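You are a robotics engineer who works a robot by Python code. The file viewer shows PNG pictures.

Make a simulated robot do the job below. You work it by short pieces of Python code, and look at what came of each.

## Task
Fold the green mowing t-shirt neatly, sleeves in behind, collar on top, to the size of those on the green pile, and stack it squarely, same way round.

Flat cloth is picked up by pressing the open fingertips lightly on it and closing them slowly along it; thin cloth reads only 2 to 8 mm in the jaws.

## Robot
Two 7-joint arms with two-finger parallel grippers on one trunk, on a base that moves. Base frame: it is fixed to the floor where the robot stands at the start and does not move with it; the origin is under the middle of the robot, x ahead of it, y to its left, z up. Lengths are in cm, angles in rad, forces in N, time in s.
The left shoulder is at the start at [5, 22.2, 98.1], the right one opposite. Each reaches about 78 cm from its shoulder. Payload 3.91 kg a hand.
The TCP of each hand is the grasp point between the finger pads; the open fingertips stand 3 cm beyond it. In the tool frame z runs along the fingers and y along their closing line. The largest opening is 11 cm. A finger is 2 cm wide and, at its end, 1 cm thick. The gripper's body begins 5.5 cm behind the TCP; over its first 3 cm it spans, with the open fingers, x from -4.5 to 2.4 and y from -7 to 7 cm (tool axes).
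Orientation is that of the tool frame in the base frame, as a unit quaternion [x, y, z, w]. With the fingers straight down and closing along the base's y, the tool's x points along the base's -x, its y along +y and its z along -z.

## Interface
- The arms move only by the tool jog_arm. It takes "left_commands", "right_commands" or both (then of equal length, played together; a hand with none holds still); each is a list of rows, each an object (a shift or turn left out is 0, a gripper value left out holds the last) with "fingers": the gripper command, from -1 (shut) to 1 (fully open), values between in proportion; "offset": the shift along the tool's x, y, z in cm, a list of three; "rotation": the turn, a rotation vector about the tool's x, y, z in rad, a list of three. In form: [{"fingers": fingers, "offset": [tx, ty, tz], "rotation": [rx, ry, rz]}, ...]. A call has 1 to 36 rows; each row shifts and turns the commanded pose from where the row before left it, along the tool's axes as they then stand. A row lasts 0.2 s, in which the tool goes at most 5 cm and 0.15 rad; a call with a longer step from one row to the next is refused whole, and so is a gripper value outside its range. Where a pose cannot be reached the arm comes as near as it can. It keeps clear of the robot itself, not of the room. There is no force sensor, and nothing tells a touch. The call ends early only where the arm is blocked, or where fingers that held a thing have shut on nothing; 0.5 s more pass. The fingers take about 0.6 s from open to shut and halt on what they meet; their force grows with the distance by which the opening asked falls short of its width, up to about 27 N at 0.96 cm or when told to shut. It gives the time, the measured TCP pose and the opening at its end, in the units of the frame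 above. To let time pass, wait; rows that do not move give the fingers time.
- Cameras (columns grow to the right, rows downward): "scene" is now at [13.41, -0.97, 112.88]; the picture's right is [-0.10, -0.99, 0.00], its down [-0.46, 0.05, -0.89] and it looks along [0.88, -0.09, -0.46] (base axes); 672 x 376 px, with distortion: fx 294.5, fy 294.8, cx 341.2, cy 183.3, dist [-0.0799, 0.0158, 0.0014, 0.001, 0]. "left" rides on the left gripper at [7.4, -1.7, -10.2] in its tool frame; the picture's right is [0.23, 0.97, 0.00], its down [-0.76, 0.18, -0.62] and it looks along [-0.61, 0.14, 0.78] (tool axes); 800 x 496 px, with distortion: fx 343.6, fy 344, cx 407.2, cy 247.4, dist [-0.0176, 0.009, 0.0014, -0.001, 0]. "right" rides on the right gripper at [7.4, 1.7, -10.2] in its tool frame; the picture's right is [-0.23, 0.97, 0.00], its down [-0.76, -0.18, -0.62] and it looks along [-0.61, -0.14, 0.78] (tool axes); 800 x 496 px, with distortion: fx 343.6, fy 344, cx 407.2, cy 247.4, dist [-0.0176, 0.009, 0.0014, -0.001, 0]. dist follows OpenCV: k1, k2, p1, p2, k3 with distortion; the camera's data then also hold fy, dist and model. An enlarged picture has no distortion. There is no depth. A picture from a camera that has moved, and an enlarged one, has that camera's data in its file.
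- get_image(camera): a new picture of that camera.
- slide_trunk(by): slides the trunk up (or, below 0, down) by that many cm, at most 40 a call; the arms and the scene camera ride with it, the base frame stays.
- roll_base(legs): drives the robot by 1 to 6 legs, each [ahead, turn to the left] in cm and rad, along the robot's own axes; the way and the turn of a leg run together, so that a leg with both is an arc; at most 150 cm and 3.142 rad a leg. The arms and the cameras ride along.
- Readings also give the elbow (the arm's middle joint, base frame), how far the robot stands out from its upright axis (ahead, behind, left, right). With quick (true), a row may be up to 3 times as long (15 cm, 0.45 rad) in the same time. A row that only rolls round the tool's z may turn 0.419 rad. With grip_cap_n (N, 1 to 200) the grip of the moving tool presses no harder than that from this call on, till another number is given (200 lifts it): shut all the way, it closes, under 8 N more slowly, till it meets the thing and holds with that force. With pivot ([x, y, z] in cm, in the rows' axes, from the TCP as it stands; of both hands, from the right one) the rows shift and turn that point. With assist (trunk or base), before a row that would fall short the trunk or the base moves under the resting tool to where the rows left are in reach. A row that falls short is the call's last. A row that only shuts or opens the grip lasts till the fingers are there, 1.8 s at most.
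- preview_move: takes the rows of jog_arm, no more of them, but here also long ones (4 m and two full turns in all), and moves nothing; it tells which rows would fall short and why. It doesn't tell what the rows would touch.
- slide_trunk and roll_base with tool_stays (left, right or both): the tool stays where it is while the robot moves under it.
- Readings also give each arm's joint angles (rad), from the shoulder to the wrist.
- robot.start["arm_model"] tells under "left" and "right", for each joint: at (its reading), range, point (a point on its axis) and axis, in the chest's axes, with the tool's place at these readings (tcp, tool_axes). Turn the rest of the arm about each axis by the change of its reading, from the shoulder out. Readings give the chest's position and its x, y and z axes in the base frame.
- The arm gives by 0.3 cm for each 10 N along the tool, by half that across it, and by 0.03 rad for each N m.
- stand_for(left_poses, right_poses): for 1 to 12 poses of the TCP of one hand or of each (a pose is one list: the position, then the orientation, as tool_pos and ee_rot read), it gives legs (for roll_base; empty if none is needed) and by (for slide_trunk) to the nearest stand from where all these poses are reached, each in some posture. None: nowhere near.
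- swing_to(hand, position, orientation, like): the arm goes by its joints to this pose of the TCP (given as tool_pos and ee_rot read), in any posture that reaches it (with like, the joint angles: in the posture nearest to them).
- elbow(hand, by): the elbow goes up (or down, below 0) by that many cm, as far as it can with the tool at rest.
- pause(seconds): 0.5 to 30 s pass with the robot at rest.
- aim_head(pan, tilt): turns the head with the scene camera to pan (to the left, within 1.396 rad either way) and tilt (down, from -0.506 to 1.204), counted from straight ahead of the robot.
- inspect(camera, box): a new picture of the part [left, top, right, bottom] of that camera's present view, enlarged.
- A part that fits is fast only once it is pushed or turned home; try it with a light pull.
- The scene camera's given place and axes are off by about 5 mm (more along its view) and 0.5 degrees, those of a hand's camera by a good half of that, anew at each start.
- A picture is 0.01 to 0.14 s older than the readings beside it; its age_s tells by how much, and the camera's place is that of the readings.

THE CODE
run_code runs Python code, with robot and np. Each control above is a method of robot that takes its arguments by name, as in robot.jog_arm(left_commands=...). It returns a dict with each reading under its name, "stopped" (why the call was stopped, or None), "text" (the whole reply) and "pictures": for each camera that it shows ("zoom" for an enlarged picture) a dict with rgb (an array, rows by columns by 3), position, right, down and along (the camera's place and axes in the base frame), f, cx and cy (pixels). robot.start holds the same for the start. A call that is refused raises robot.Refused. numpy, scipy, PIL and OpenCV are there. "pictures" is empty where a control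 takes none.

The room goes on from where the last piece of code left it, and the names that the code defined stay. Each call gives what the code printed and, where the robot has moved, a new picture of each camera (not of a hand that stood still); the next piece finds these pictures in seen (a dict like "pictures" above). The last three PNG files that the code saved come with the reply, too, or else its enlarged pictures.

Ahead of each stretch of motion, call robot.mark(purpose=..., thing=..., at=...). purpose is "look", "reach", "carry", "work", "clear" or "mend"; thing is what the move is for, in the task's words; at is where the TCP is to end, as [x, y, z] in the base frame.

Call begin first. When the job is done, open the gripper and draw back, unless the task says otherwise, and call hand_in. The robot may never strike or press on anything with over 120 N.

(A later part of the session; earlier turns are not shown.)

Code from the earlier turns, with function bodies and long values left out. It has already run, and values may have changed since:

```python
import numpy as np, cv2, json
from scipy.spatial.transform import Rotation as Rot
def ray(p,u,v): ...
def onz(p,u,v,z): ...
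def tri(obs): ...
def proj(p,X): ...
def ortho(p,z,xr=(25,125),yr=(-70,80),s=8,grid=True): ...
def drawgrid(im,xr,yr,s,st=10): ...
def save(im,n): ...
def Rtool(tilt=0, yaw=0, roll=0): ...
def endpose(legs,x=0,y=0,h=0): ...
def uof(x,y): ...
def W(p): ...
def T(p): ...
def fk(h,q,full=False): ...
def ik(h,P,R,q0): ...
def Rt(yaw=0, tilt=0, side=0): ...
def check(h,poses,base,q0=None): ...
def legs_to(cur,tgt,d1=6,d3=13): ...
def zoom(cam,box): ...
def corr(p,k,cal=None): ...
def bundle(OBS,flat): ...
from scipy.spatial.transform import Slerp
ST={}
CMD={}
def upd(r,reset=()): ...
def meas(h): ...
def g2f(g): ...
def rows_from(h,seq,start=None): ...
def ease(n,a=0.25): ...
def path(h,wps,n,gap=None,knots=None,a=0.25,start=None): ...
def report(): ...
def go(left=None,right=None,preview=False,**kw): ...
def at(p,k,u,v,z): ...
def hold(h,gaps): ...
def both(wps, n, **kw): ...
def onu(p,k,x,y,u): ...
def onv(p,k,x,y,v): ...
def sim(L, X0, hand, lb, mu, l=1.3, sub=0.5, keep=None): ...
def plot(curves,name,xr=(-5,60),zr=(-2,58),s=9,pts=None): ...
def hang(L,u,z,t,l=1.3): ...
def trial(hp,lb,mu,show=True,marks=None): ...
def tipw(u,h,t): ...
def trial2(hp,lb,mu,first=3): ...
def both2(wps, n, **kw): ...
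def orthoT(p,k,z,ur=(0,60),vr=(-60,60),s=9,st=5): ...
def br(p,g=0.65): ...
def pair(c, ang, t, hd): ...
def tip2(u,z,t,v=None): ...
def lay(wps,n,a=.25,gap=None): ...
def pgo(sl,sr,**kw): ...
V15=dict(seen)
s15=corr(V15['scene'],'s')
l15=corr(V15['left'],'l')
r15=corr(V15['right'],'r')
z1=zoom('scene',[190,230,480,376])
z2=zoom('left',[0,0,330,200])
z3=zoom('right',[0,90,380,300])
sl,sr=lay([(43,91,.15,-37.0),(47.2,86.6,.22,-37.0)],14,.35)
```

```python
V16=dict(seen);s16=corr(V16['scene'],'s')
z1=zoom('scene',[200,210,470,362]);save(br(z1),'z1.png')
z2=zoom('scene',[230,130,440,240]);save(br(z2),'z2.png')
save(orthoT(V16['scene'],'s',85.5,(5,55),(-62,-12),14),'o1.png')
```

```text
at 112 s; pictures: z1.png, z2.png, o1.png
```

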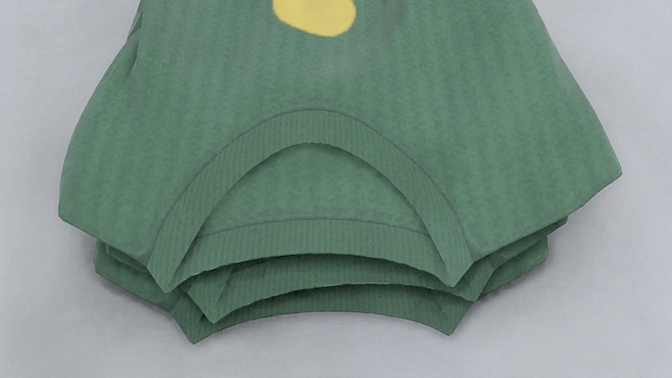

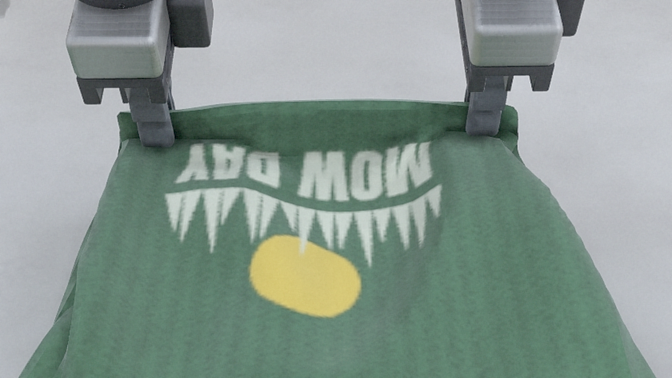

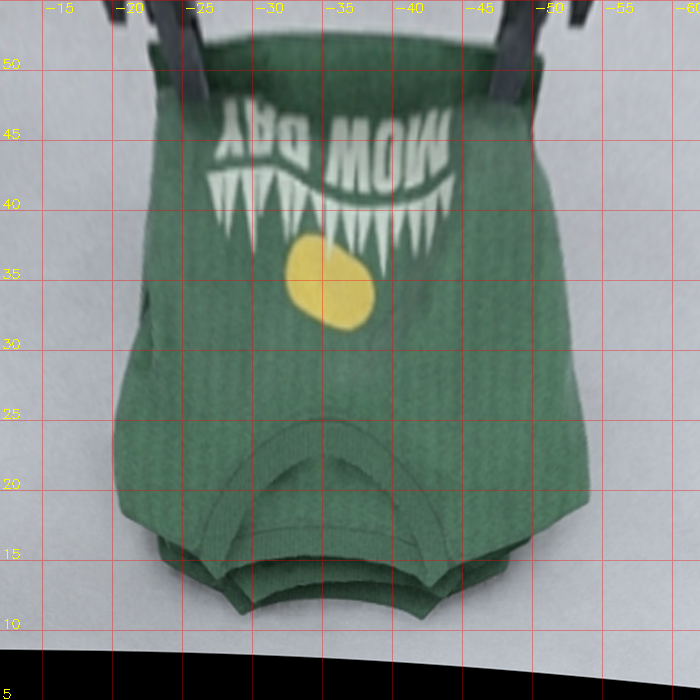

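```python
robot.mark(purpose='clear',thing='folded green mowing t-shirt on the pile',at=list(W([30,-20,102])))
out=[]
for h,dv in(('left',9),('right',-9)):
    p,R=CMD[h];op=[(p+[0.5,0,0],R,1.9),(p+[1.1,0,0],R,3.0)]
    y=1.5*np.pi if h=='left' else -.5*np.pi
    mv=path(h,[(p+[1.9,0,2.0],Rt(y,.28)),(p+[0.5,0,6.5],Rt(y,.3)),(np.array([34,p[1]+dv,100]),Rt(y,.25))],16,a=.3,start=(op[-1][0],R))
    out.append(op+[(a_,b_,3.0) for a_,b_,g in mv])
r=pgo(*out)
```

```text
every row is in reach
left at [ 34.08 -17.26  99.96] cmd [ 34.  -17.3 100. ] rot err 0.007 gap 3.04 q [ 2.12  0.76 -2.03  1.75 -1.41  1.3   2.53]
right at [ 34.   -56.71  99.97] cmd [ 34.  -56.7 100. ] rot err 0.002 gap 2.98 q [ 1.99  0.7  -1.87  1.65 -1.45  1.36 -0.7 ]
t 115.6 chest [-16.43 -35.59 109.91] stopped None
at 116 s; pictures: scene, right, left
```

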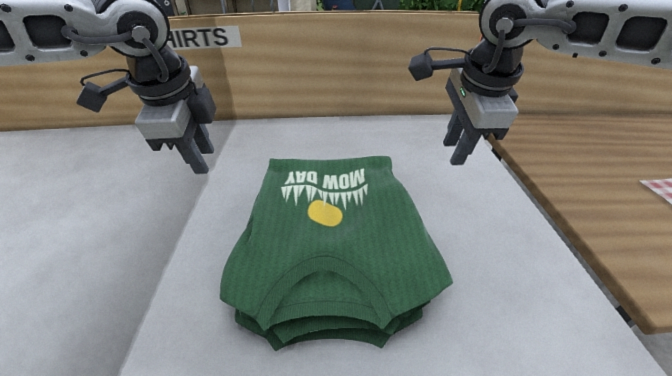

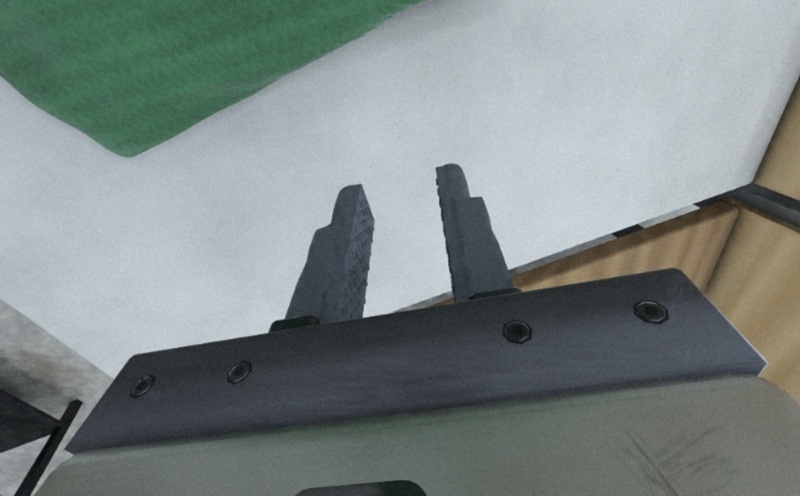

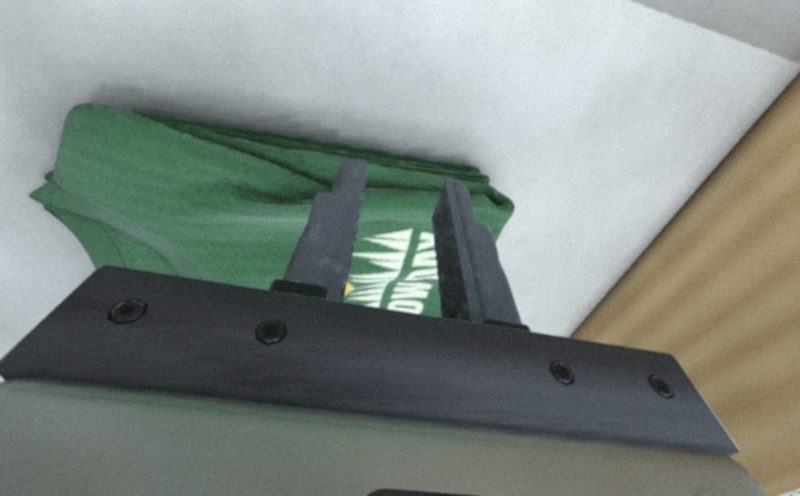

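```python
V17=dict(seen);s17=corr(V17['scene'],'s');l17=corr(V17['left'],'l');r17=corr(V17['right'],'r')
z1=zoom('left',[20,70,350,280]);save(br(z1),'z1.png')
z2=zoom('left',[300,120,540,310]);save(br(z2),'z2.png')
z3=zoom('scene',[200,140,470,362]);save(br(z3),'z3.png')
for n,o in [('shR',[(s17,453,281),(r17,131,156)]),('shL',[(s17,220,298),(l17,73,108)]),('neckL',[(s17,265,331),(l17,29,196)]),('farL',[(s17,270,159),(l17,513,205)]),('grassL',[(s17,281,187),(l17,412,229)])]:
    x,e=tri(o);print(n,T(x),e)
```

```text
shR [ 19.67 -54.31  84.86] [0.06, 0.06]
shL [ 18.6  -20.53  85.12] [0.05, 0.05]
neckL [ 14.05 -27.36  84.31] [0.06, 0.06]
farL [ 49.55 -23.96  87.28] [0.21, 0.21]
grassL [ 40.71 -27.24  86.79] [0.04, 0.04]
at 116 s; pictures: z1.png, z2.png, z3.png
```

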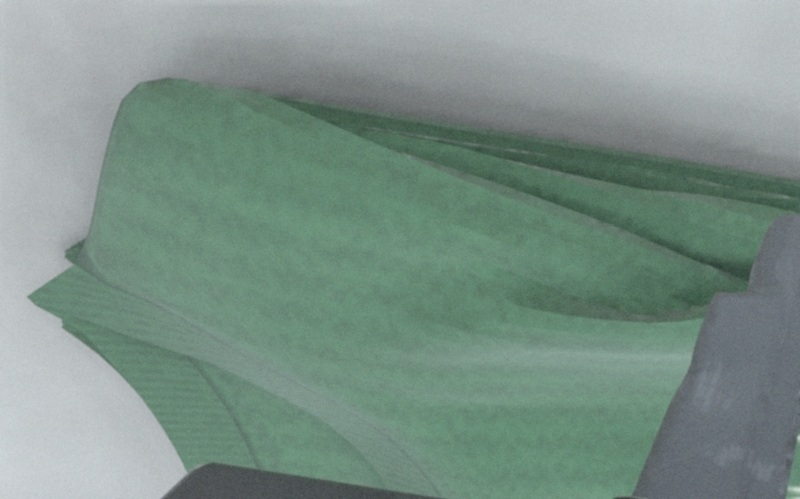

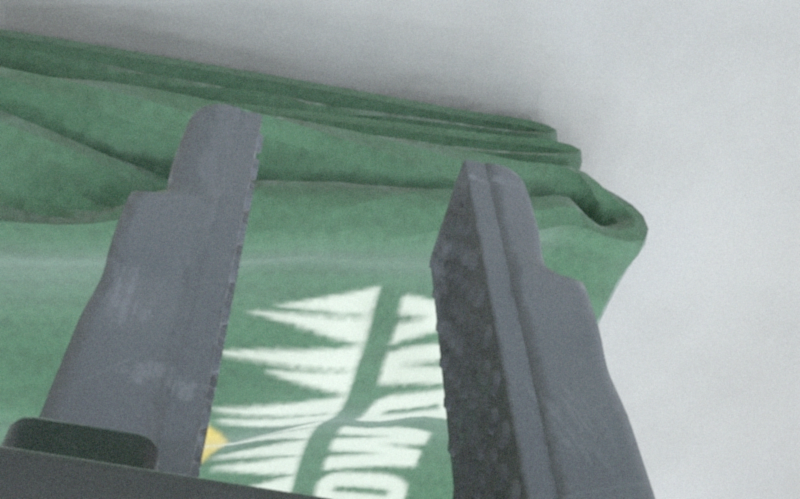

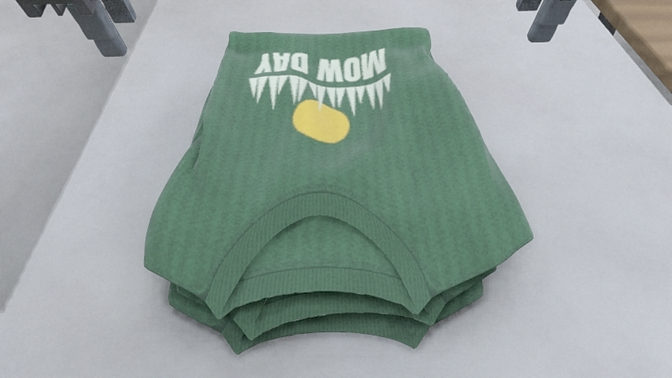

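```python
qL=np.array(ST['left_joint angles']);qR=np.array(ST['right_joint angles'])
def tcp(tip,R): return np.array(tip,float)-R.apply([0,0,3])
for ub in(-26,-32):
    base=[ub,-35.1,110,-0.048];print(ub)
    for h,y,q,v,v2 in(('left',1.5*np.pi,qL,-21,-26),('right',-.5*np.pi,qR,-52.7,-45)):
        check(h,[(tcp(p,Rt(y,t)),Rt(y,t)) for p,t in[([20,v,95],.4),([15,v,90],.8),([14,v,85.5],1.1),([23,v,85],1.1),([23,v2,87],1.1),([13,v2,89],1.1)]],base,q)
```

```text
-26
left [ 18.83 -21.    97.76] err 0.01 [ 1.71  0.83 -1.54  2.09 -1.81  1.54  2.89] elb [  2.43   6.35 113.04]
left [ 12.85 -21.    92.09] err 0.65 [ 0.83  0.79 -1.06  2.51 -2.75  1.83  2.88] elb [-1.92  5.91 95.79]
left [ 11.33 -21.    86.86] err 8.04 [ 0.99  0.93 -1.34  2.51 -2.86  1.62  3.  ] elb [-2.37  8.68 99.75]
left [ 20.33 -21.    86.36] err 6.00 [ 1.11  0.89 -1.44  2.25 -2.86  1.4   3.  ] elb [ -0.73   7.93 101.24]
left [ 20.33 -26.    88.36] err 5.50 [ 1.14  0.7  -1.42  2.21 -2.86  1.56  3.  ] elb [  2.78   3.56 100.27]
left [ 10.33 -26.    90.36] err 7.00 [ 1.05  0.65 -1.33  2.51 -2.86  1.91  3.  ] elb [ 2.64  2.29 98.1 ]
right [ 18.83 -52.7   97.76] err 0.00 [ 1.88  0.79 -1.75  2.03 -1.73  1.36 -0.36] elb [ -1.72 -78.36 116.47]
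right [ 12.85 -52.7   92.09] err 0.03 [ 1.63  0.92 -1.86  2.5  -2.55  1.43  0.1 ] elb [ -3.57 -80.92 110.63]
right [ 11.33 -52.7   86.86] err 3.10 [ 1.92  0.29 -2.57  2.49 -2.86  1.63  0.97] elb [  5.2  -66.3  118.31]
right [ 20.33 -52.7   86.36] err 2.74 [ 1.97  0.36 -2.57  2.2  -2.86  1.28  0.84] elb [  4.16 -68.23 119.33]
right [ 20.33 -45.    88.36] err 0.02 [ 1.81  0.33 -2.32  2.16 -2.85  1.42  0.69] elb [  5.66 -67.09 115.4 ]
right [ 10.33 -45.    90.36] err 0.03 [ 1.98  0.07 -2.43  2.48 -2.68  1.67  1.07] elb [  5.74 -59.6  120.58]
-32
left [ 18.83 -21.    97.76] err 0.01 [ 1.75  0.74 -1.62  1.85 -1.79  1.44  2.74] elb [ -2.17   4.44 113.97]
left [ 12.85 -21.    92.09] err 0.02 [ 0.88  0.78 -1.02  2.33 -2.7   1.69  2.79] elb [-7.18  5.75 96.55]
left [ 11.33 -21.    86.86] err 6.46 [ 1.07  0.92 -1.4   2.36 -2.86  1.48  3.  ] elb [ -7.53   8.49 100.9 ]
left [ 20.33 -21.    86.36] err 4.63 [ 1.18  0.83 -1.5   2.03 -2.86  1.25  3.  ] elb [ -4.9    6.4  101.93]
left [ 20.33 -26.    88.36] err 4.13 [ 1.2   0.66 -1.48  2.   -2.86  1.39  3.  ] elb [ -2.07   2.51 101.32]
left [ 10.33 -26.    90.36] err 5.44 [ 1.11  0.71 -1.37  2.37 -2.86  1.71  3.  ] elb [-3.49  3.6  99.73]
right [ 18.83 -52.7   97.76] err 0.00 [ 1.83  0.69 -1.74  1.77 -1.72  1.33 -0.51] elb [ -5.48 -76.08 115.93]
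right [ 12.85 -52.7   92.09] err 0.01 [ 1.62  0.87 -1.81  2.28 -2.5   1.3  -0.02] elb [ -8.49 -80.03 110.49]
right [ 11.33 -52.7   86.86] err 2.83 [ 1.97  0.35 -2.57  2.31 -2.86  1.38  0.87] elb [ -1.87 -68.11 119.56]
right [ 20.33 -52.7   86.36] err 2.07 [ 1.95  0.35 -2.57  1.98 -2.86  1.08  0.79] elb [ -1.64 -68.07 118.95]
right [ 20.33 -45.    88.36] err 0.02 [ 1.75  0.37 -2.24  1.95 -2.85  1.24  0.54] elb [ -0.45 -68.11 113.83]
right [ 10.33 -45.    90.36] err 0.02 [ 1.89  0.3  -2.33  2.31 -2.79  1.53  0.77] elb [ -0.56 -66.14 117.67]
at 116 s; pictures: none, as the robot has not moved
```

```python
for zc in(100,92):
  for ub in(-30,):
    base=[ub,-35.1,zc,-0.048];print(ub,zc)
    for h,y,q,v,v2 in(('left',1.5*np.pi,qL,-21,-26),('right',-.5*np.pi,qR,-52.7,-45)):
        check(h,[(tcp(p,Rt(y,t)),Rt(y,t)) for p,t in[([20,v,92],.4),([15,v,90],.8),([14,v,85.5],1.05),([23,v,85],1.05),([23,v2,87],1.05),([13,v2,89],1.05)]],base,q)
```

```text
-30 100
left [ 18.83 -21.    94.76] err 0.01 [ 2.09  0.73 -1.81  1.86 -1.54  1.41  2.73] elb [ -2.5    4.27 111.27]
left [ 12.85 -21.    92.09] err 0.02 [ 1.35  0.82 -1.11  2.4  -2.28  1.81  2.94] elb [-1.72  6.4  96.25]
left [ 11.4  -21.    86.99] err 1.14 [ 1.11  0.84 -1.28  2.51 -2.86  1.75  3.  ] elb [-3.65  6.81 91.06]
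left [ 20.4  -21.    86.49] err 0.02 [ 1.02  0.8  -1.12  2.24 -2.86  1.52  2.82] elb [-3.77  6.01 89.23]
left [ 20.4  -26.    88.49] err 0.02 [ 1.15  0.63 -1.2   2.18 -2.84  1.65  2.87] elb [ 0.15  1.63 90.44]
left [ 10.4  -26.    90.49] err 0.10 [ 1.19  0.59 -1.23  2.51 -2.8   2.01  3.  ] elb [ 0.93  0.6  90.92]
right [ 18.83 -52.7   94.76] err 0.00 [ 2.03  0.7  -1.75  1.79 -1.55  1.4  -0.53] elb [ -5.23 -76.19 110.36]
right [ 12.85 -52.7   92.09] err 0.01 [ 1.94  0.9  -1.74  2.35 -2.12  1.38 -0.09] elb [ -8.35 -80.5  106.96]
right [ 11.4  -52.7   86.99] err 0.09 [ 1.76  0.9  -1.94  2.51 -2.74  1.45  0.18] elb [ -7.49 -80.67 102.99]
right [ 20.4  -52.7   86.49] err 0.01 [ 1.71  0.83 -1.88  2.18 -2.7   1.22  0.06] elb [ -5.66 -79.15 102.38]
right [ 20.4  -45.    88.49] err 0.01 [ 1.89  0.51 -1.98  2.1  -2.55  1.31  0.26] elb [ -0.98 -71.75 107.62]
right [ 10.4  -45.    90.49] err 0.02 [ 2.1   0.47 -2.03  2.45 -2.42  1.5   0.52] elb [ -2.54 -70.51 112.95]
-30 92
left [ 18.83 -21.    94.76] err 0.00 [ 2.31  0.66 -1.87  1.71 -1.33  1.47  2.61] elb [ -4.5    2.72 108.12]
left [ 12.85 -21.    92.09] err 0.02 [ 1.89  0.86 -1.35  2.29 -1.91  1.69  2.99] elb [-3.13  7.07 98.94]
left [ 11.4  -21.    86.99] err 0.92 [ 1.32  0.79 -1.08  2.51 -2.52  1.89  2.94] elb [-1.3   5.73 87.44]
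left [ 20.4  -21.    86.49] err 0.01 [ 1.22  0.77 -1.02  2.24 -2.63  1.66  2.75] elb [-1.47  5.25 85.18]
left [ 20.4  -26.    88.49] err 0.01 [ 1.37  0.6  -1.14  2.16 -2.61  1.75  2.83] elb [ 2.    0.98 87.82]
left [ 10.4  -26.    90.49] err 1.20 [ 1.46  0.6  -1.1   2.45 -2.44  2.01  3.  ] elb [ 2.27  0.97 90.16]
right [ 18.83 -52.7   94.76] err 0.00 [ 2.22  0.64 -1.77  1.64 -1.37  1.49 -0.64] elb [ -6.59 -74.58 106.81]
right [ 12.85 -52.7   92.09] err 0.00 [ 2.17  0.88 -1.69  2.25 -1.84  1.41 -0.21] elb [-10.02 -79.97 103.34]
right [ 11.4  -52.7   86.99] err 0.03 [ 2.    0.93 -1.8   2.51 -2.38  1.43  0.07] elb [ -9.4  -81.04  99.69]
right [ 20.4  -52.7   86.49] err 0.01 [ 1.89  0.84 -1.79  2.18 -2.43  1.25 -0.07] elb [ -6.79 -79.39  98.36]
right [ 20.4  -45.    88.49] err 0.00 [ 2.03  0.55 -1.84  2.08 -2.32  1.32  0.09] elb [ -2.85 -72.57 103.15]
right [ 10.4  -45.    90.49] err 0.01 [ 2.25  0.56 -1.84  2.4  -2.14  1.47  0.31] elb [ -6.05 -72.67 108.11]
at 116 s; pictures: none, as the robot has not moved
```

```python
def Rs(az,pitch,camside):
    # fingers along azimuth az (0 = +u, + toward +v), pitched down; jaws one above the other; camera to the left (+1) or right (-1) of the fingers
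    z=np.array([np.cos(az)*np.cos(pitch),np.sin(az)*np.cos(pitch),-np.sin(pitch)]);x=camside*np.array([-np.sin(az),np.cos(az),0]);return Rot.from_matrix(np.stack([x,np.cross(z,x),z],1))
def trace(h,q,R_from,p_from,goals,base):
    poses=[]
    for p,R in goals:
        for s_ in(.33,.66,1): poses.append((p_from+(p-p_from)*s_,Slerp([0,1],Rot.concatenate([R_from,R]))(s_),s_==1))
        p_from,R_from=p,R
    Rb=Rot.from_euler('z',base[3])
    for p,R,show in poses:
        pc=Rb.inv().apply(p-np.array(base[:3]));q,e=ik(h,pc,Rb.inv()*R,q);q,e=ik(h,pc,Rb.inv()*R,q)
        if show: print('  ',h,p,'err %.2f'%e,q,'elb',Rb.apply(fk(h,q,True)[2][3])+base[:3])
for ub,zc in((-16.4,110),(-24,110)):
  for az in(1.57,1.1):
    base=[ub,-35.6,zc,-0.048];print(ub,zc,az)
    R=Rs(-az,.36,1);trace('left',qL,CMD['left'][1],CMD['left'][0],[(tcp([22,-17,85],R),R),(tcp([22,-27,86.5],R),R)],base)
    R=Rs(az,.36,-1);trace('right',qR,CMD['right'][1],CMD['right'][0],[(tcp([22,-57,85],R),R),(tcp([22,-43,86.5],R),R)],base)
    R=Rs(az,.36,1);trace('right',qR,CMD['right'][1],CMD['right'][0],[(tcp([22,-57,85],R),R),(tcp([22,-43,86.5],R),R)],base)
```

```text
-16.4 110 1.57
   left [ 22.   -14.19  86.06] err 0.00 [ 0.86  1.34 -1.33  1.76 -0.43  0.99 -0.26] elb [ -1.97  14.48 104.64]
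   left [ 22.   -24.19  87.56] err 0.00 [ 0.89  1.17 -1.3   1.93 -0.64  0.73  0.03] elb [  1.59  12.5  101.99]
   right [ 22.   -59.81  86.06] err 0.00 [ 1.05  1.22 -1.49  1.62 -0.42  1.09 -0.27] elb [ -3.23 -85.79 104.16]
   right [ 22.   -45.81  87.56] err 0.00 [ 1.    1.   -1.39  1.86 -0.69  0.74  0.09] elb [  1.43 -82.77 100.8 ]
   right [ 22.   -59.81  86.06] err 0.01 [ 0.22  0.67 -0.04  1.62 -1.24  1.64 -2.92] elb [ -6.42 -76.82  87.64]
   right [ 22.   -45.81  87.56] err 0.01 [ 0.29  0.52 -0.3   1.86 -1.44  1.37 -2.66] elb [ -3.95 -72.8   85.52]
-16.4 110 1.1
   left [ 20.73 -14.5   86.06] err 0.74 [ 1.85  1.49 -2.57  2.1  -2.86 -0.39  2.32] elb [ -5.14  15.72 109.35]
   left [ 20.73 -24.5   87.56] err 0.00 [ 1.06  1.32 -1.68  2.27 -1.91  0.    1.41] elb [ -0.97  14.28 105.28]
   right [ 20.73 -59.5   86.06] err 0.00 [ 0.89  1.45 -1.46  2.   -0.2   0.49 -0.35] elb [ -9.49 -87.53 106.69]
   right [ 20.73 -45.5   87.56] err 0.00 [ 0.71  1.12 -1.23  2.21 -1.76  0.23  1.19] elb [ -3.74 -84.53  99.43]
   right [ 20.73 -59.5   86.06] err 0.01 [-0.17  0.62  0.2   2.   -1.42  1.21 -2.66] elb [-15.43 -75.64  86.1 ]
   right [ 20.73 -45.5   87.56] err 0.00 [ 0.08  0.77 -0.42  2.21 -1.8   0.74 -2.18] elb [ -9.93 -78.31  88.27]
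-24 110 1.57
   left [ 22.   -14.19  86.06] err 0.00 [ 0.86  1.1  -1.16  1.43 -0.56  1.15 -0.14] elb [ -4.63  11.4  100.76]
   left [ 22.   -24.19  87.56] err 0.00 [ 0.93  0.97 -1.2   1.61 -0.69  0.91  0.07] elb [-1.75  9.14 99.58]
   right [ 22.   -59.81  86.06] err 0.00 [ 1.14  0.98 -1.49  1.27 -0.42  1.22 -0.24] elb [ -4.71 -82.5  102.57]
   right [ 22.   -45.81  87.56] err 0.00 [ 1.09  0.81 -1.39  1.52 -0.63  0.9   0.05] elb [ -1.52 -79.24 100.21]
   right [ 22.   -59.81  86.06] err 0.02 [ 0.53  0.6  -0.21  1.27 -1.29  1.67 -3.  ] elb [ -6.61 -75.12  89.59]
   right [ 22.   -45.81  87.56] err 0.01 [ 0.53  0.43 -0.38  1.52 -1.43  1.42 -2.76] elb [ -5.19 -70.5   87.36]
-24 110 1.1
   left [ 20.73 -14.5   86.06] err 0.00 [ 0.35  1.28 -0.75  1.86 -0.64  0.53  0.08] elb [-11.78  14.19 101.2 ]
   left [ 20.73 -24.5   87.56] err 0.00 [ 0.74  1.14 -1.15  2.01 -1.2   0.28  0.7 ] elb [ -6.54  12.09 100.13]
   right [ 20.73 -59.5   86.06] err 0.00 [ 0.94  1.24 -1.38  1.74 -0.38  0.58 -0.12] elb [-11.91 -85.99 103.54]
   right [ 20.73 -45.5   87.56] err 0.00 [ 1.19  0.99 -1.66  1.94 -0.82  0.15  0.43] elb [ -4.62 -82.64 103.26]
   right [ 20.73 -59.5   86.06] err 0.01 [ 0.14  0.67 -0.04  1.74 -1.41  1.16 -2.68] elb [-15.64 -76.73  87.18]
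   right [ 20.73 -45.5   87.56] err 0.00 [ 0.34  0.68 -0.53  1.94 -1.69  0.79 -2.27] elb [-11.26 -76.33  88.16]
at 116 s; pictures: none, as the robot has not moved
```

```python
PIT=.40;RL=Rs(-np.pi/2,PIT,1);RR=Rs(np.pi/2,PIT,-1)
robot.mark(purpose='mend',thing='spread shoulder folds of the green mowing t-shirt',at=list(W(tcp([22.5,-52,85],RR))))
def mid(Ra,Rb,s): return Slerp([0,1],Rot.concatenate([Ra,Rb]))(s)
sl=path('left',[(np.array([25,-13,93]),mid(CMD['left'][1],RL,.72)),(tcp([21.8,-17,85.4],RL),RL)],22,gap=4.5)
sr=path('right',[(np.array([25.5,-61.5,93]),mid(CMD['right'][1],RR,.72)),(tcp([22.6,-57.8,85.2],RR),RR)],22,gap=4.5)
def lowest(sq): return min((p+R.apply([x,y,z]))[2] for p,R,g in sq for x in(-4.5,2.4) for y in(-7,7) for z in(-5.5,-8.5))
print(lowest(sl),lowest(sr))
r=pgo(sl,sr)
```

```text
82.26262895160335 82.06262895160333
every row is in reach
left at [ 21.86 -14.27  86.54] cmd [ 21.8  -14.24  86.57] rot err 0.005 gap 4.44 q [ 1.51  1.34 -2.05  1.79 -0.27  0.92 -0.37]
right at [ 22.58 -60.57  86.33] cmd [ 22.6  -60.56  86.37] rot err 0.005 gap 4.48 q [ 1.4   1.21 -1.9   1.61 -0.3   1.06 -0.34]
t 120.4 chest [-16.43 -35.59 109.93] stopped None
at 120 s; pictures: scene, right, left
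```

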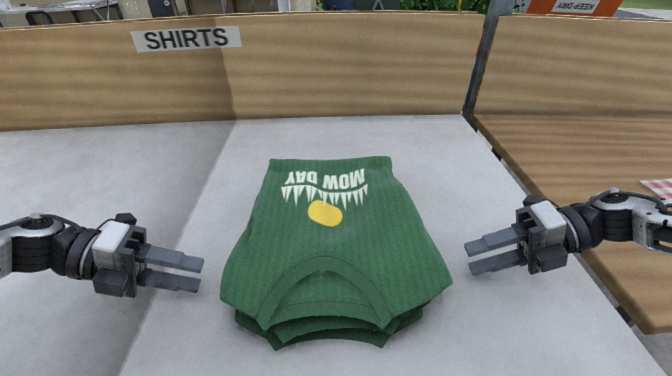

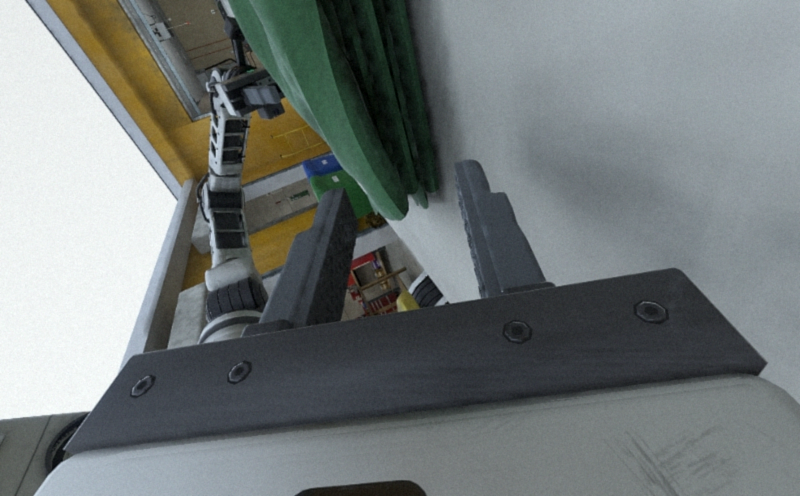

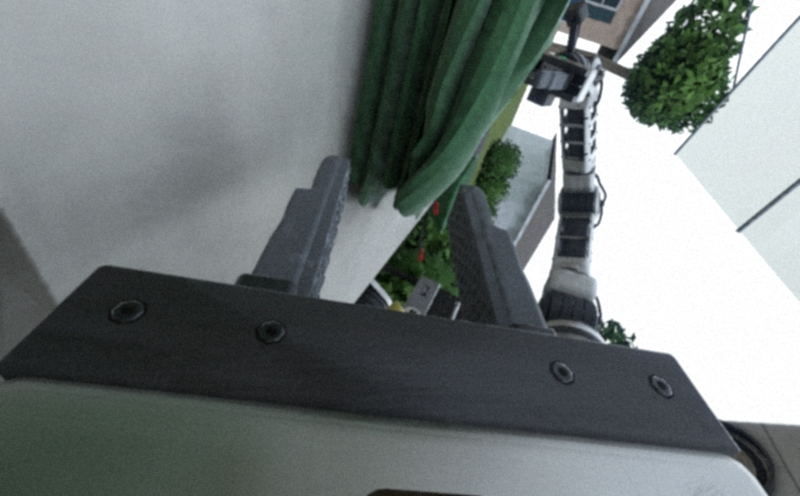

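```python
V18=dict(seen)
def side_view(p,k,v,ur=(12,40),zr=(79,91),s=32,flip=False):
    p=corr(p,k);us=np.arange(ur[0],ur[1],1/s);zs_=np.arange(zr[1],zr[0],-1/s)
    U,Z=np.meshgrid(us,zs_);P=W(np.stack([U.ravel(),np.full(U.size,v),Z.ravel()],1))
    uv=proj(p,P).reshape(U.shape+(2,)).astype(np.float32)
    im=cv2.remap(np.ascontiguousarray(p['rgb']),uv[...,0],uv[...,1],cv2.INTER_CUBIC);im=np.clip(255*(im/255.)**0.55,0,255).astype(np.uint8)
    for z in range(zr[0]+1,zr[1]):
        r_=int((zr[1]-z)*s);cv2.line(im,(0,r_),(14,r_),(255,0,0),1);cv2.putText(im,str(z),(16,r_+4),0,.4,(255,0,0),1)
    for u in range(ur[0]+2,ur[1],2):
        c=int((u-ur[0])*s);cv2.line(im,(c,0),(c,10),(255,0,0),1);cv2.putText(im,str(u),(c-8,24),0,.4,(255,0,0),1)
    return im
zr_=zoom('right',[220,0,500,240]);zl_=zoom('left',[320,0,600,240])
save(np.vstack([side_view(zr_,'r',-53.8,(12,32)),side_view(zr_,'r',-50.6,(12,32))]),'z1.png')
save(np.vstack([side_view(zl_,'l',-20.5,(12,32)),side_view(zl_,'l',-23.2,(12,32))]),'z2.png')
save(np.hstack([br(zr_,.55)[:,100:700],br(zl_,.55)[:,100:700]]),'z3.png')
```

```text
at 120 s; pictures: z1.png, z2.png, z3.png
```

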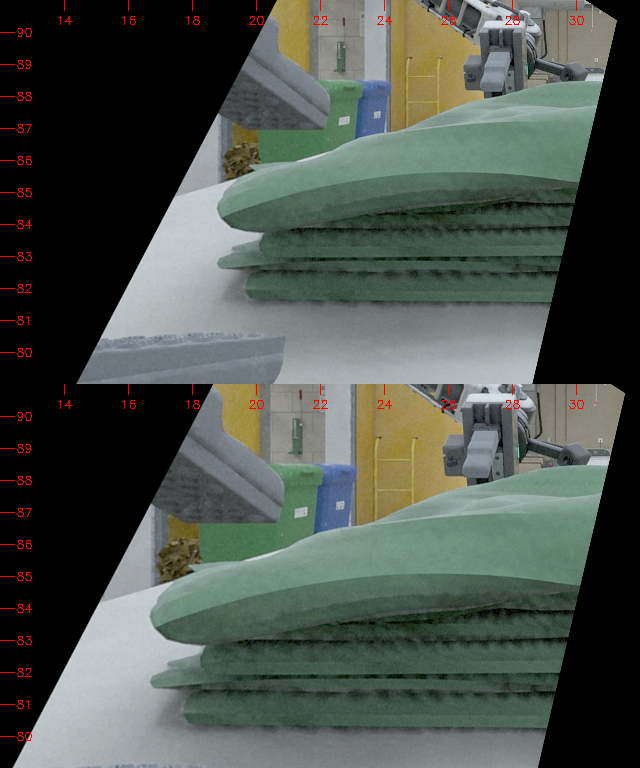

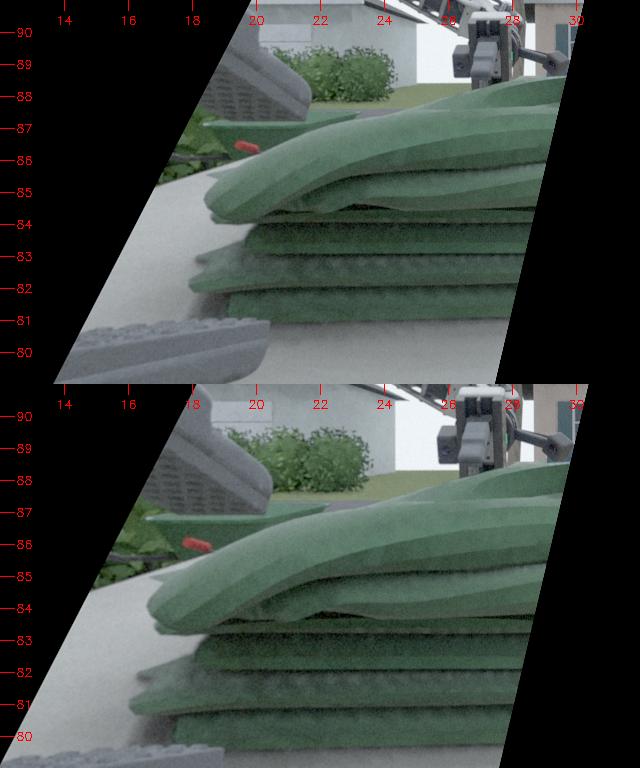

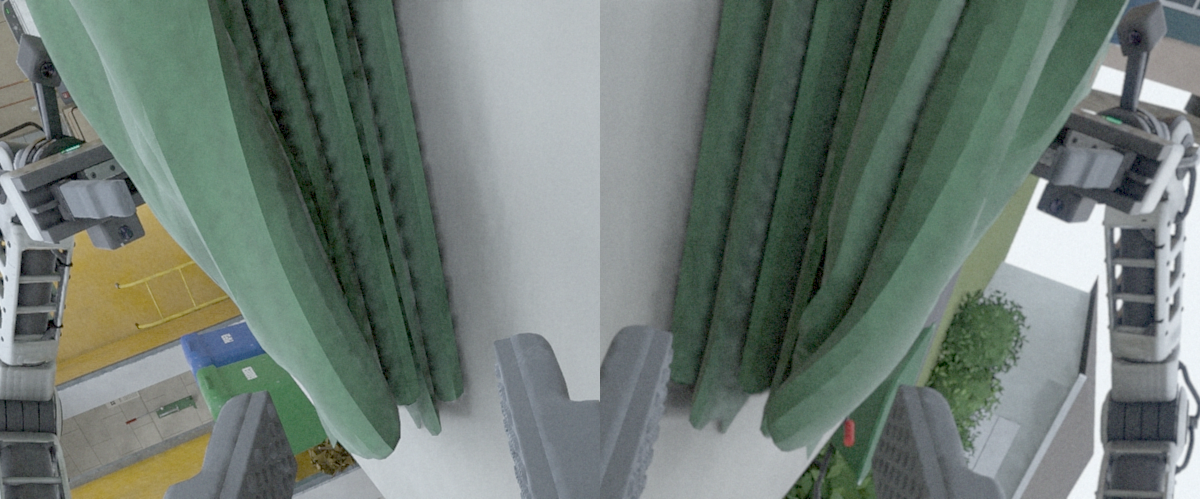

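```python
TL=np.array([22.5,-22.3,86.0]);TR=np.array([22.8,-51.5,85.1])
sl=path('left',[(tcp(TL,RL),RL)],8,a=.5);sr=path('right',[(tcp(TR,RR),RR)],8,a=.5)
for g in(2.8,1.5,0.25):
    sl.append((sl[-1][0],RL,g));sr.append((sr[-1][0],RR,g))
r=pgo(sl,sr)
```

```text
every row is in reach
left at [ 22.65 -19.53  87.11] cmd [ 22.5  -19.54  87.17] rot err 0.005 gap 0.62 q [ 1.5   1.24 -2.02  1.86 -0.27  0.76 -0.3 ]
right at [ 22.82 -54.27  86.25] cmd [ 22.8  -54.26  86.27] rot err 0.004 gap 0.56 q [ 1.39  1.12 -1.88  1.72 -0.33  0.87 -0.27]
t 133.4 chest [-16.42 -35.59 109.93] stopped None
at 133 s; pictures: scene, right, left
```

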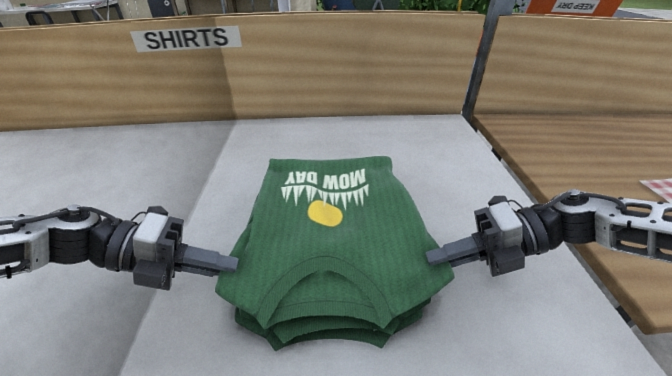

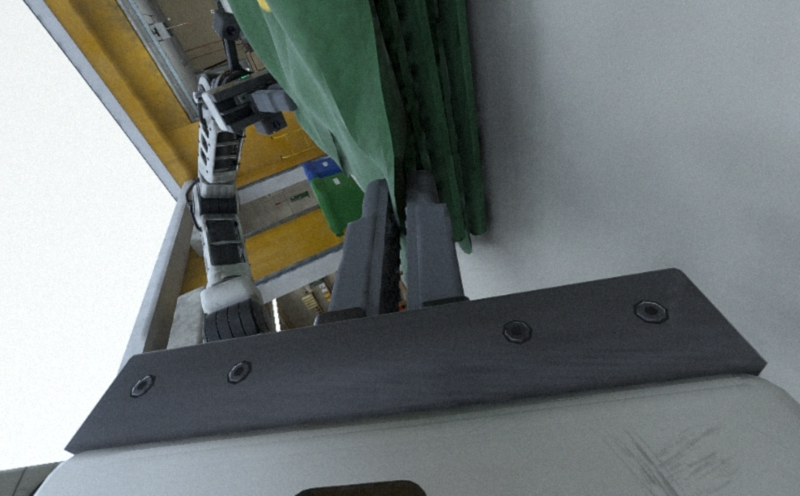

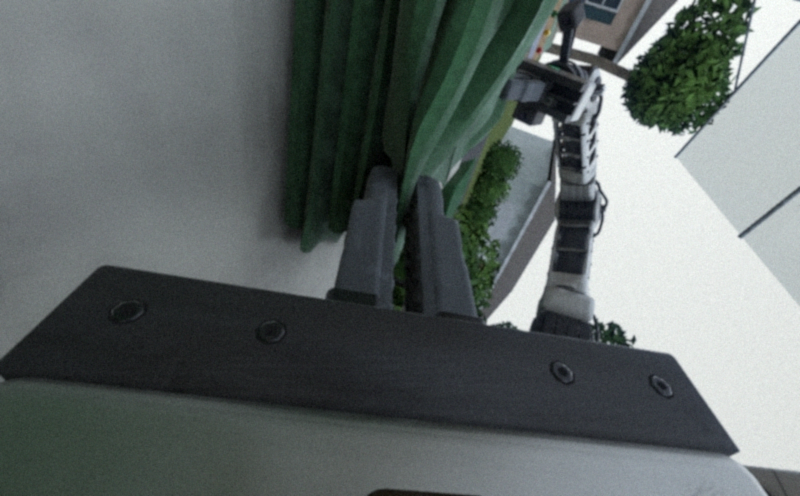

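```python
robot.mark(purpose='mend',thing='push the sleeves of the green mowing t-shirt further under',at=list(W([22.5,-46.5,87.7])))
RL1=Rs(-np.pi/2,.25,1);RL2=Rs(-np.pi/2+.14,.2,1);RR1=Rs(np.pi/2,.25,-1);RR2=Rs(np.pi/2-.24,.2,-1)
sl=path('left',[(tcp(TL+[0,-.3,1.3],RL1),RL1),(tcp(TL+[0.2,-4.6,1.5],RL2),RL2)],20,knots=[0,.25,1],a=.3)
sr=path('right',[(tcp(TR+[0,.4,1.8],RR1),RR1),(tcp(TR+[0.4,8.0,2.0],RR2),RR2)],20,knots=[0,.25,1],a=.3)
print(lowest(sl),lowest(sr))
r=pgo(sl,sr)
```

```text
82.32822326686934 81.92822326686932
every row is in reach
left at [ 22.4  -23.93  88.07] cmd [ 22.29 -23.99  88.1 ] rot err 0.002 gap 0.62 q [ 1.27  1.21 -1.86  1.96  0.06  0.58 -0.59]
right at [ 22.56 -46.41  87.68] cmd [ 22.5  -46.36  87.7 ] rot err 0.004 gap 0.56 q [ 1.17  1.08 -1.74  1.94 -0.01  0.45 -0.51]
t 137.9 chest [-16.42 -35.59 109.98] stopped None
at 138 s; pictures: scene, right, left
```

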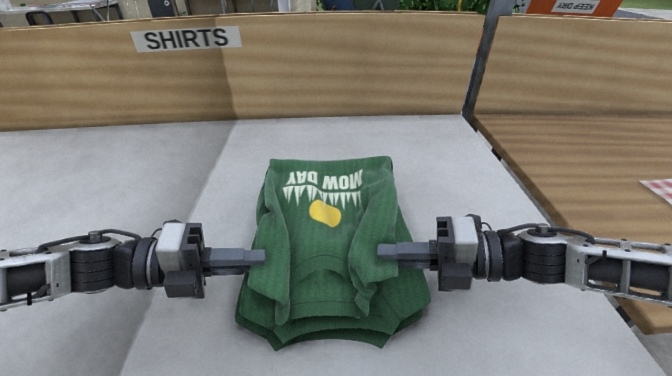

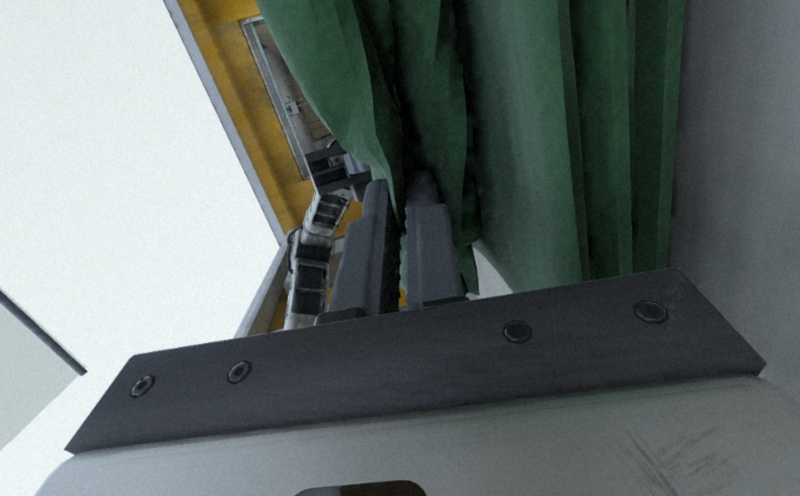

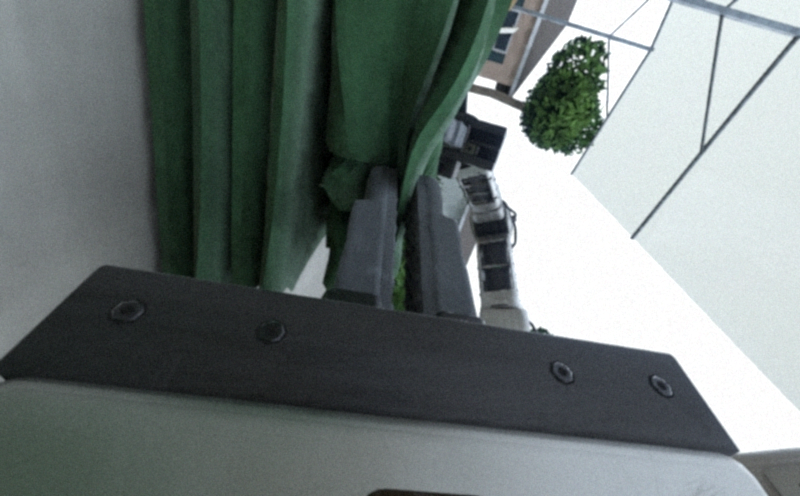

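```python
V19=dict(seen)
z1=zoom('scene',[215,145,455,360]);save(br(z1,.6),'z1.png')
def upright(h,k,box=None):
    p=seen[h] if box is None else zoom(h,box)
    im=br(p,.5);return np.ascontiguousarray(np.rot90(im,-1 if h=='right' else 1))
save(np.hstack([upright('left','l',[130,0,560,330]),upright('right','r',[250,0,690,330])]),'z2.png')
z3=zoom('scene',[230,230,440,350]);save(br(z3,.6),'z3.png')
```

```text
at 138 s; pictures: z1.png, z2.png, z3.png
```

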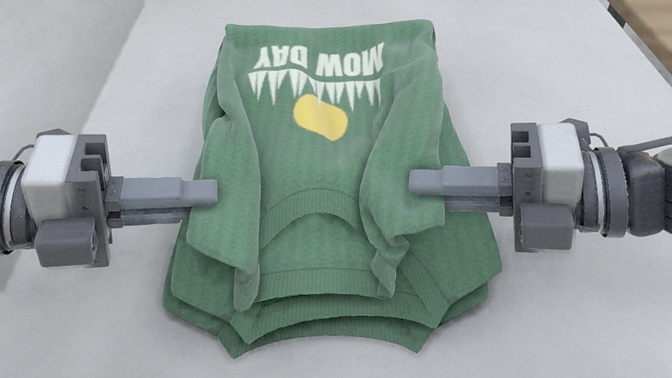

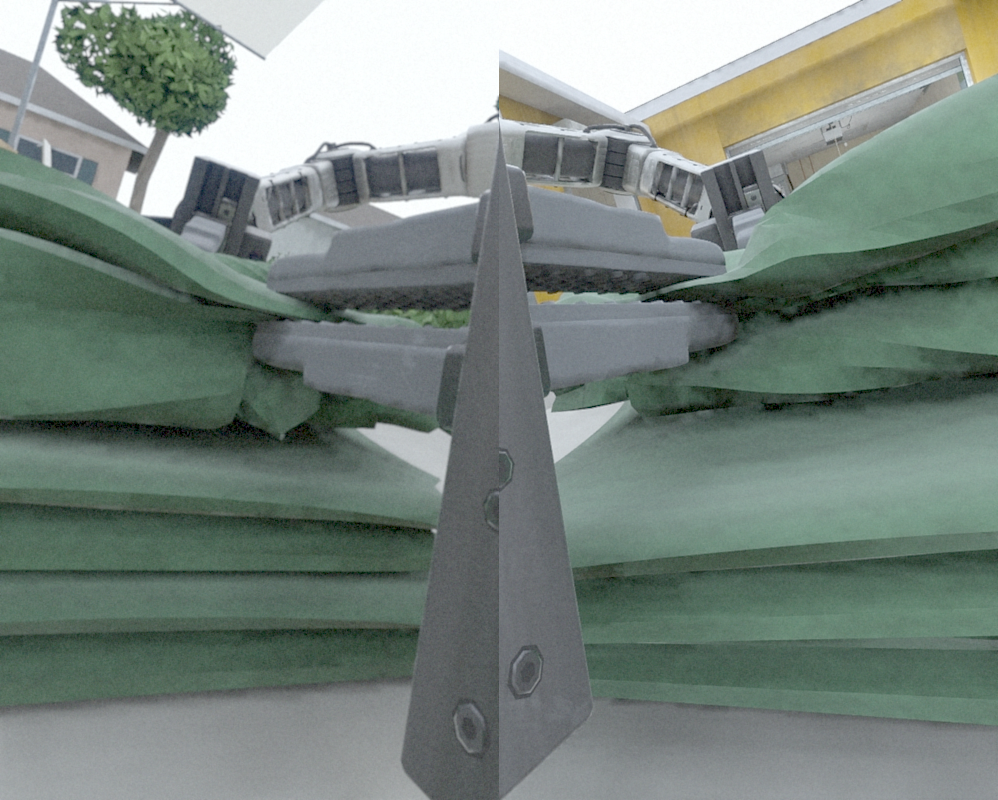

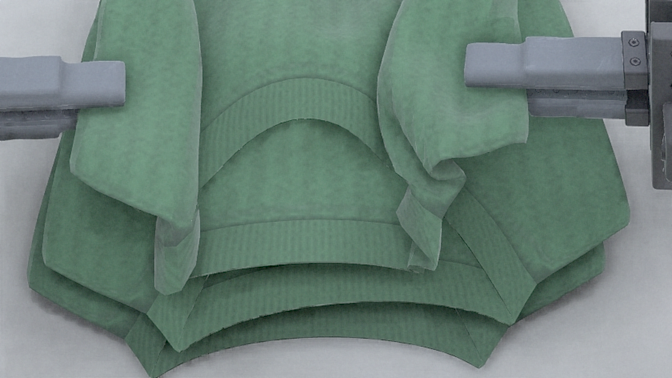

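```python
def Rc(h,fw,pitch,th):
    # side clamp: fingers point inward, fw toward +u, pitched down; th rolls the pads as the collar half rises
    if h=='left': return Rs(-np.pi/2+fw,pitch,1)*Rot.from_euler('z',-th)
    return Rs(np.pi/2-fw,pitch,-1)*Rot.from_euler('z',th)
print(Rc('left',0,0,1.57).apply([1,0,0]),Rc('right',0,0,1.57).apply([1,0,0]))
VLc,VRc=-26.9,-43.5
def clampath(wps,n,a=.25):
    # wps: (u,z of the fingertips, fw, pitch, th[, v left, v right])
    out=[];tips=None
    for h,v,j in(('left',VLc,5),('right',VRc,6)):
        ww=[]
        for w in wps:
            R=Rc(h,*w[2:5]);ww.append((tcp([w[0],w[j] if len(w)>5 else v,w[1]],R),R))
        if tips is None:
            t0_=CMD[h][0]+CMD[h][1].apply([0,0,3]);tips=np.array([[t0_[0],t0_[2]]]+[w[:2] for w in wps]);d=np.r_[0,np.cumsum(np.linalg.norm(np.diff(tips,axis=0),axis=1)+.5)];kn=d/d[-1]
        out.append(path(h,ww,n,knots=kn,a=a))
    return out
arc=lambda th,r=26.0:(49-r*np.cos(th),85.8+r*np.sin(th))
sl,sr=clampath([arc(.35)+(.22,.2,.3),arc(.75)+(.28,.22,.7),arc(1.15)+(.33,.25,1.1)],22)
robot.mark(purpose='mend',thing='raise the collar half of the green mowing t-shirt to free the sleeves',at=list(W(sr[-1][0])))
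r=pgo(sl,sr)
```

```text
[ 0.  0. -1.] [ 0.  0. -1.]
every row is in reach
left at [ 37.51 -24.1  110.22] cmd [ 37.44 -24.15 110.27] rot err 0.004 gap 0.6 q [ 2.16  0.93 -2.23  1.65  0.15  0.61  1.14]
right at [ 37.44 -46.22 110.2 ] cmd [ 37.44 -46.25 110.27] rot err 0.008 gap 0.56 q [ 2.08  0.75 -2.17  1.55  0.23  0.62  1.09]
t 142.7 chest [-16.42 -35.59 109.9 ] stopped None
at 143 s; pictures: scene, right, left
```

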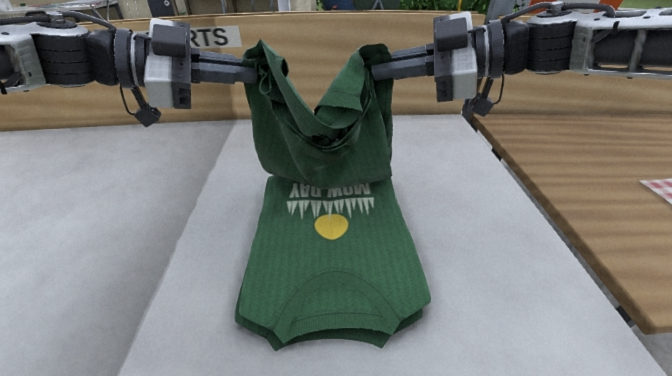

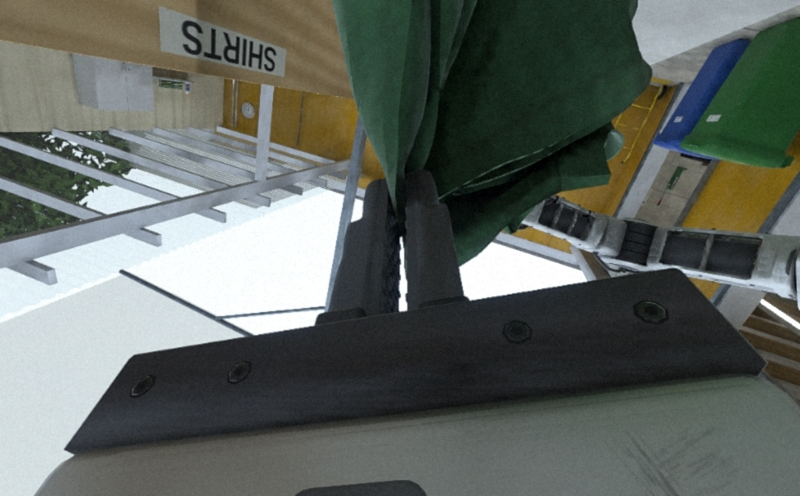

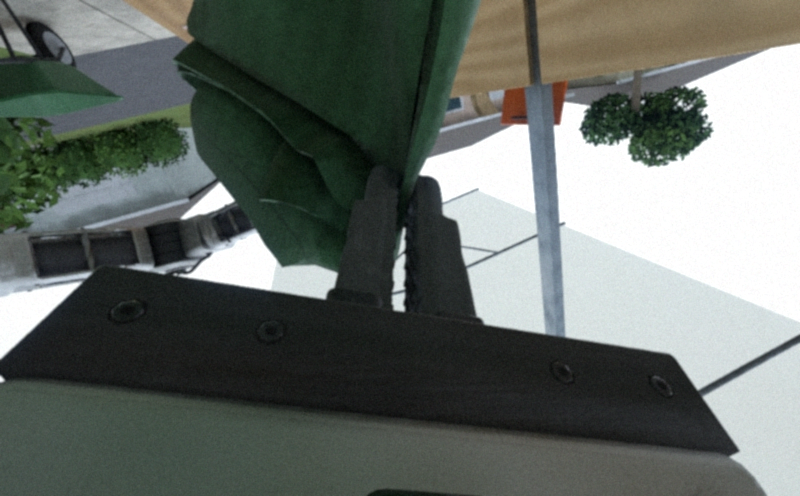

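```python
V20=dict(seen)
z1=zoom('scene',[230,30,410,190]);save(cv2.resize(br(z1,.5),None,fx=1.6,fy=1.6,interpolation=cv2.INTER_CUBIC),'z1.png')
z2=zoom('left',[150,0,500,290]);save(br(z2,.45),'z2.png')
z3=zoom('right',[320,0,680,290]);save(br(z3,.45),'z3.png')
```

```text
at 145 s; pictures: z1.png, z2.png, z3.png
```

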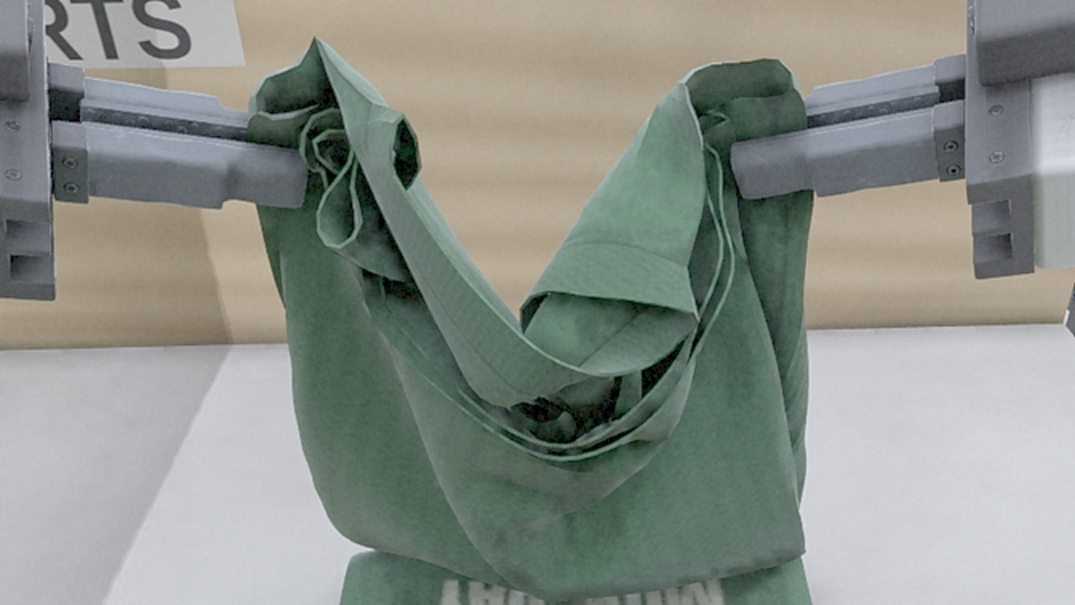

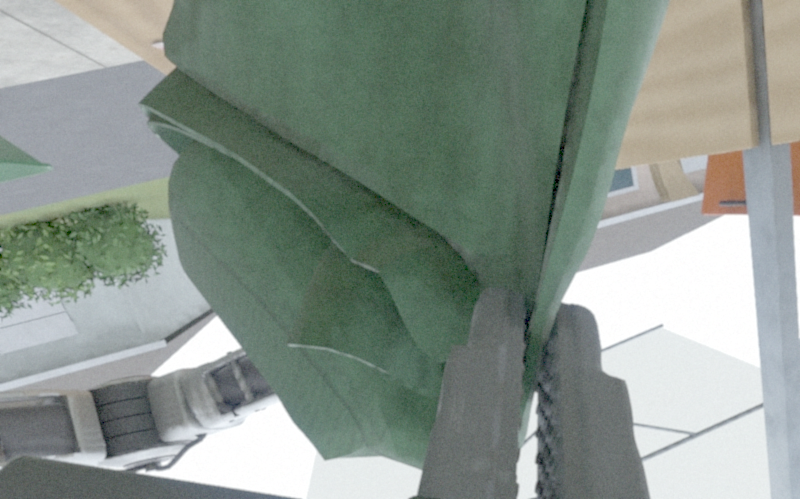

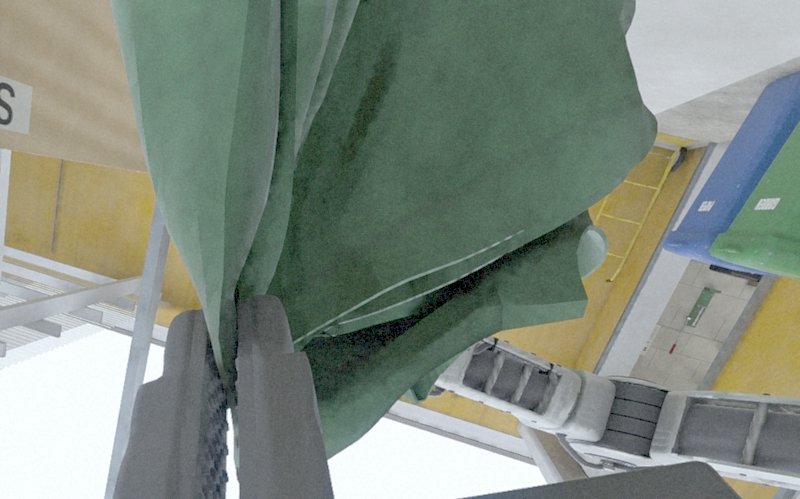

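```python
s20=corr(V20['scene'],'s')
print('bottom',[T(onz(s20,x,y,84)) for x,y in[(270,175),(330,183),(391,176)]])
print('pile',[T(onz(s20,x,y,z)) for x,y,z in[(283,343,82.3),(391,337,82.3),(238,305,83.3),(430,300,83.5)]])
report()
```

```text
bottom [array([ 48.48, -23.69,  84.  ]), array([ 44.91, -36.81,  84.  ]), array([ 46.58, -50.17,  84.  ])]
pile [array([ 13.29, -29.57,  82.3 ]), array([ 13.29, -44.16,  82.3 ]), array([ 18.51, -22.74,  83.3 ]), array([ 17.66, -50.56,  83.5 ])]
left at [ 37.51 -24.1  110.22] cmd [ 37.44 -24.15 110.27] rot err 0.004 gap 0.6 q [ 2.16  0.93 -2.23  1.65  0.15  0.61  1.14]
right at [ 37.44 -46.22 110.2 ] cmd [ 37.44 -46.25 110.27] rot err 0.008 gap 0.56 q [ 2.08  0.75 -2.17  1.55  0.23  0.62  1.09]
t 142.7 chest [-16.42 -35.59 109.9 ] stopped None
at 145 s; pictures: none, as the robot has not moved
```

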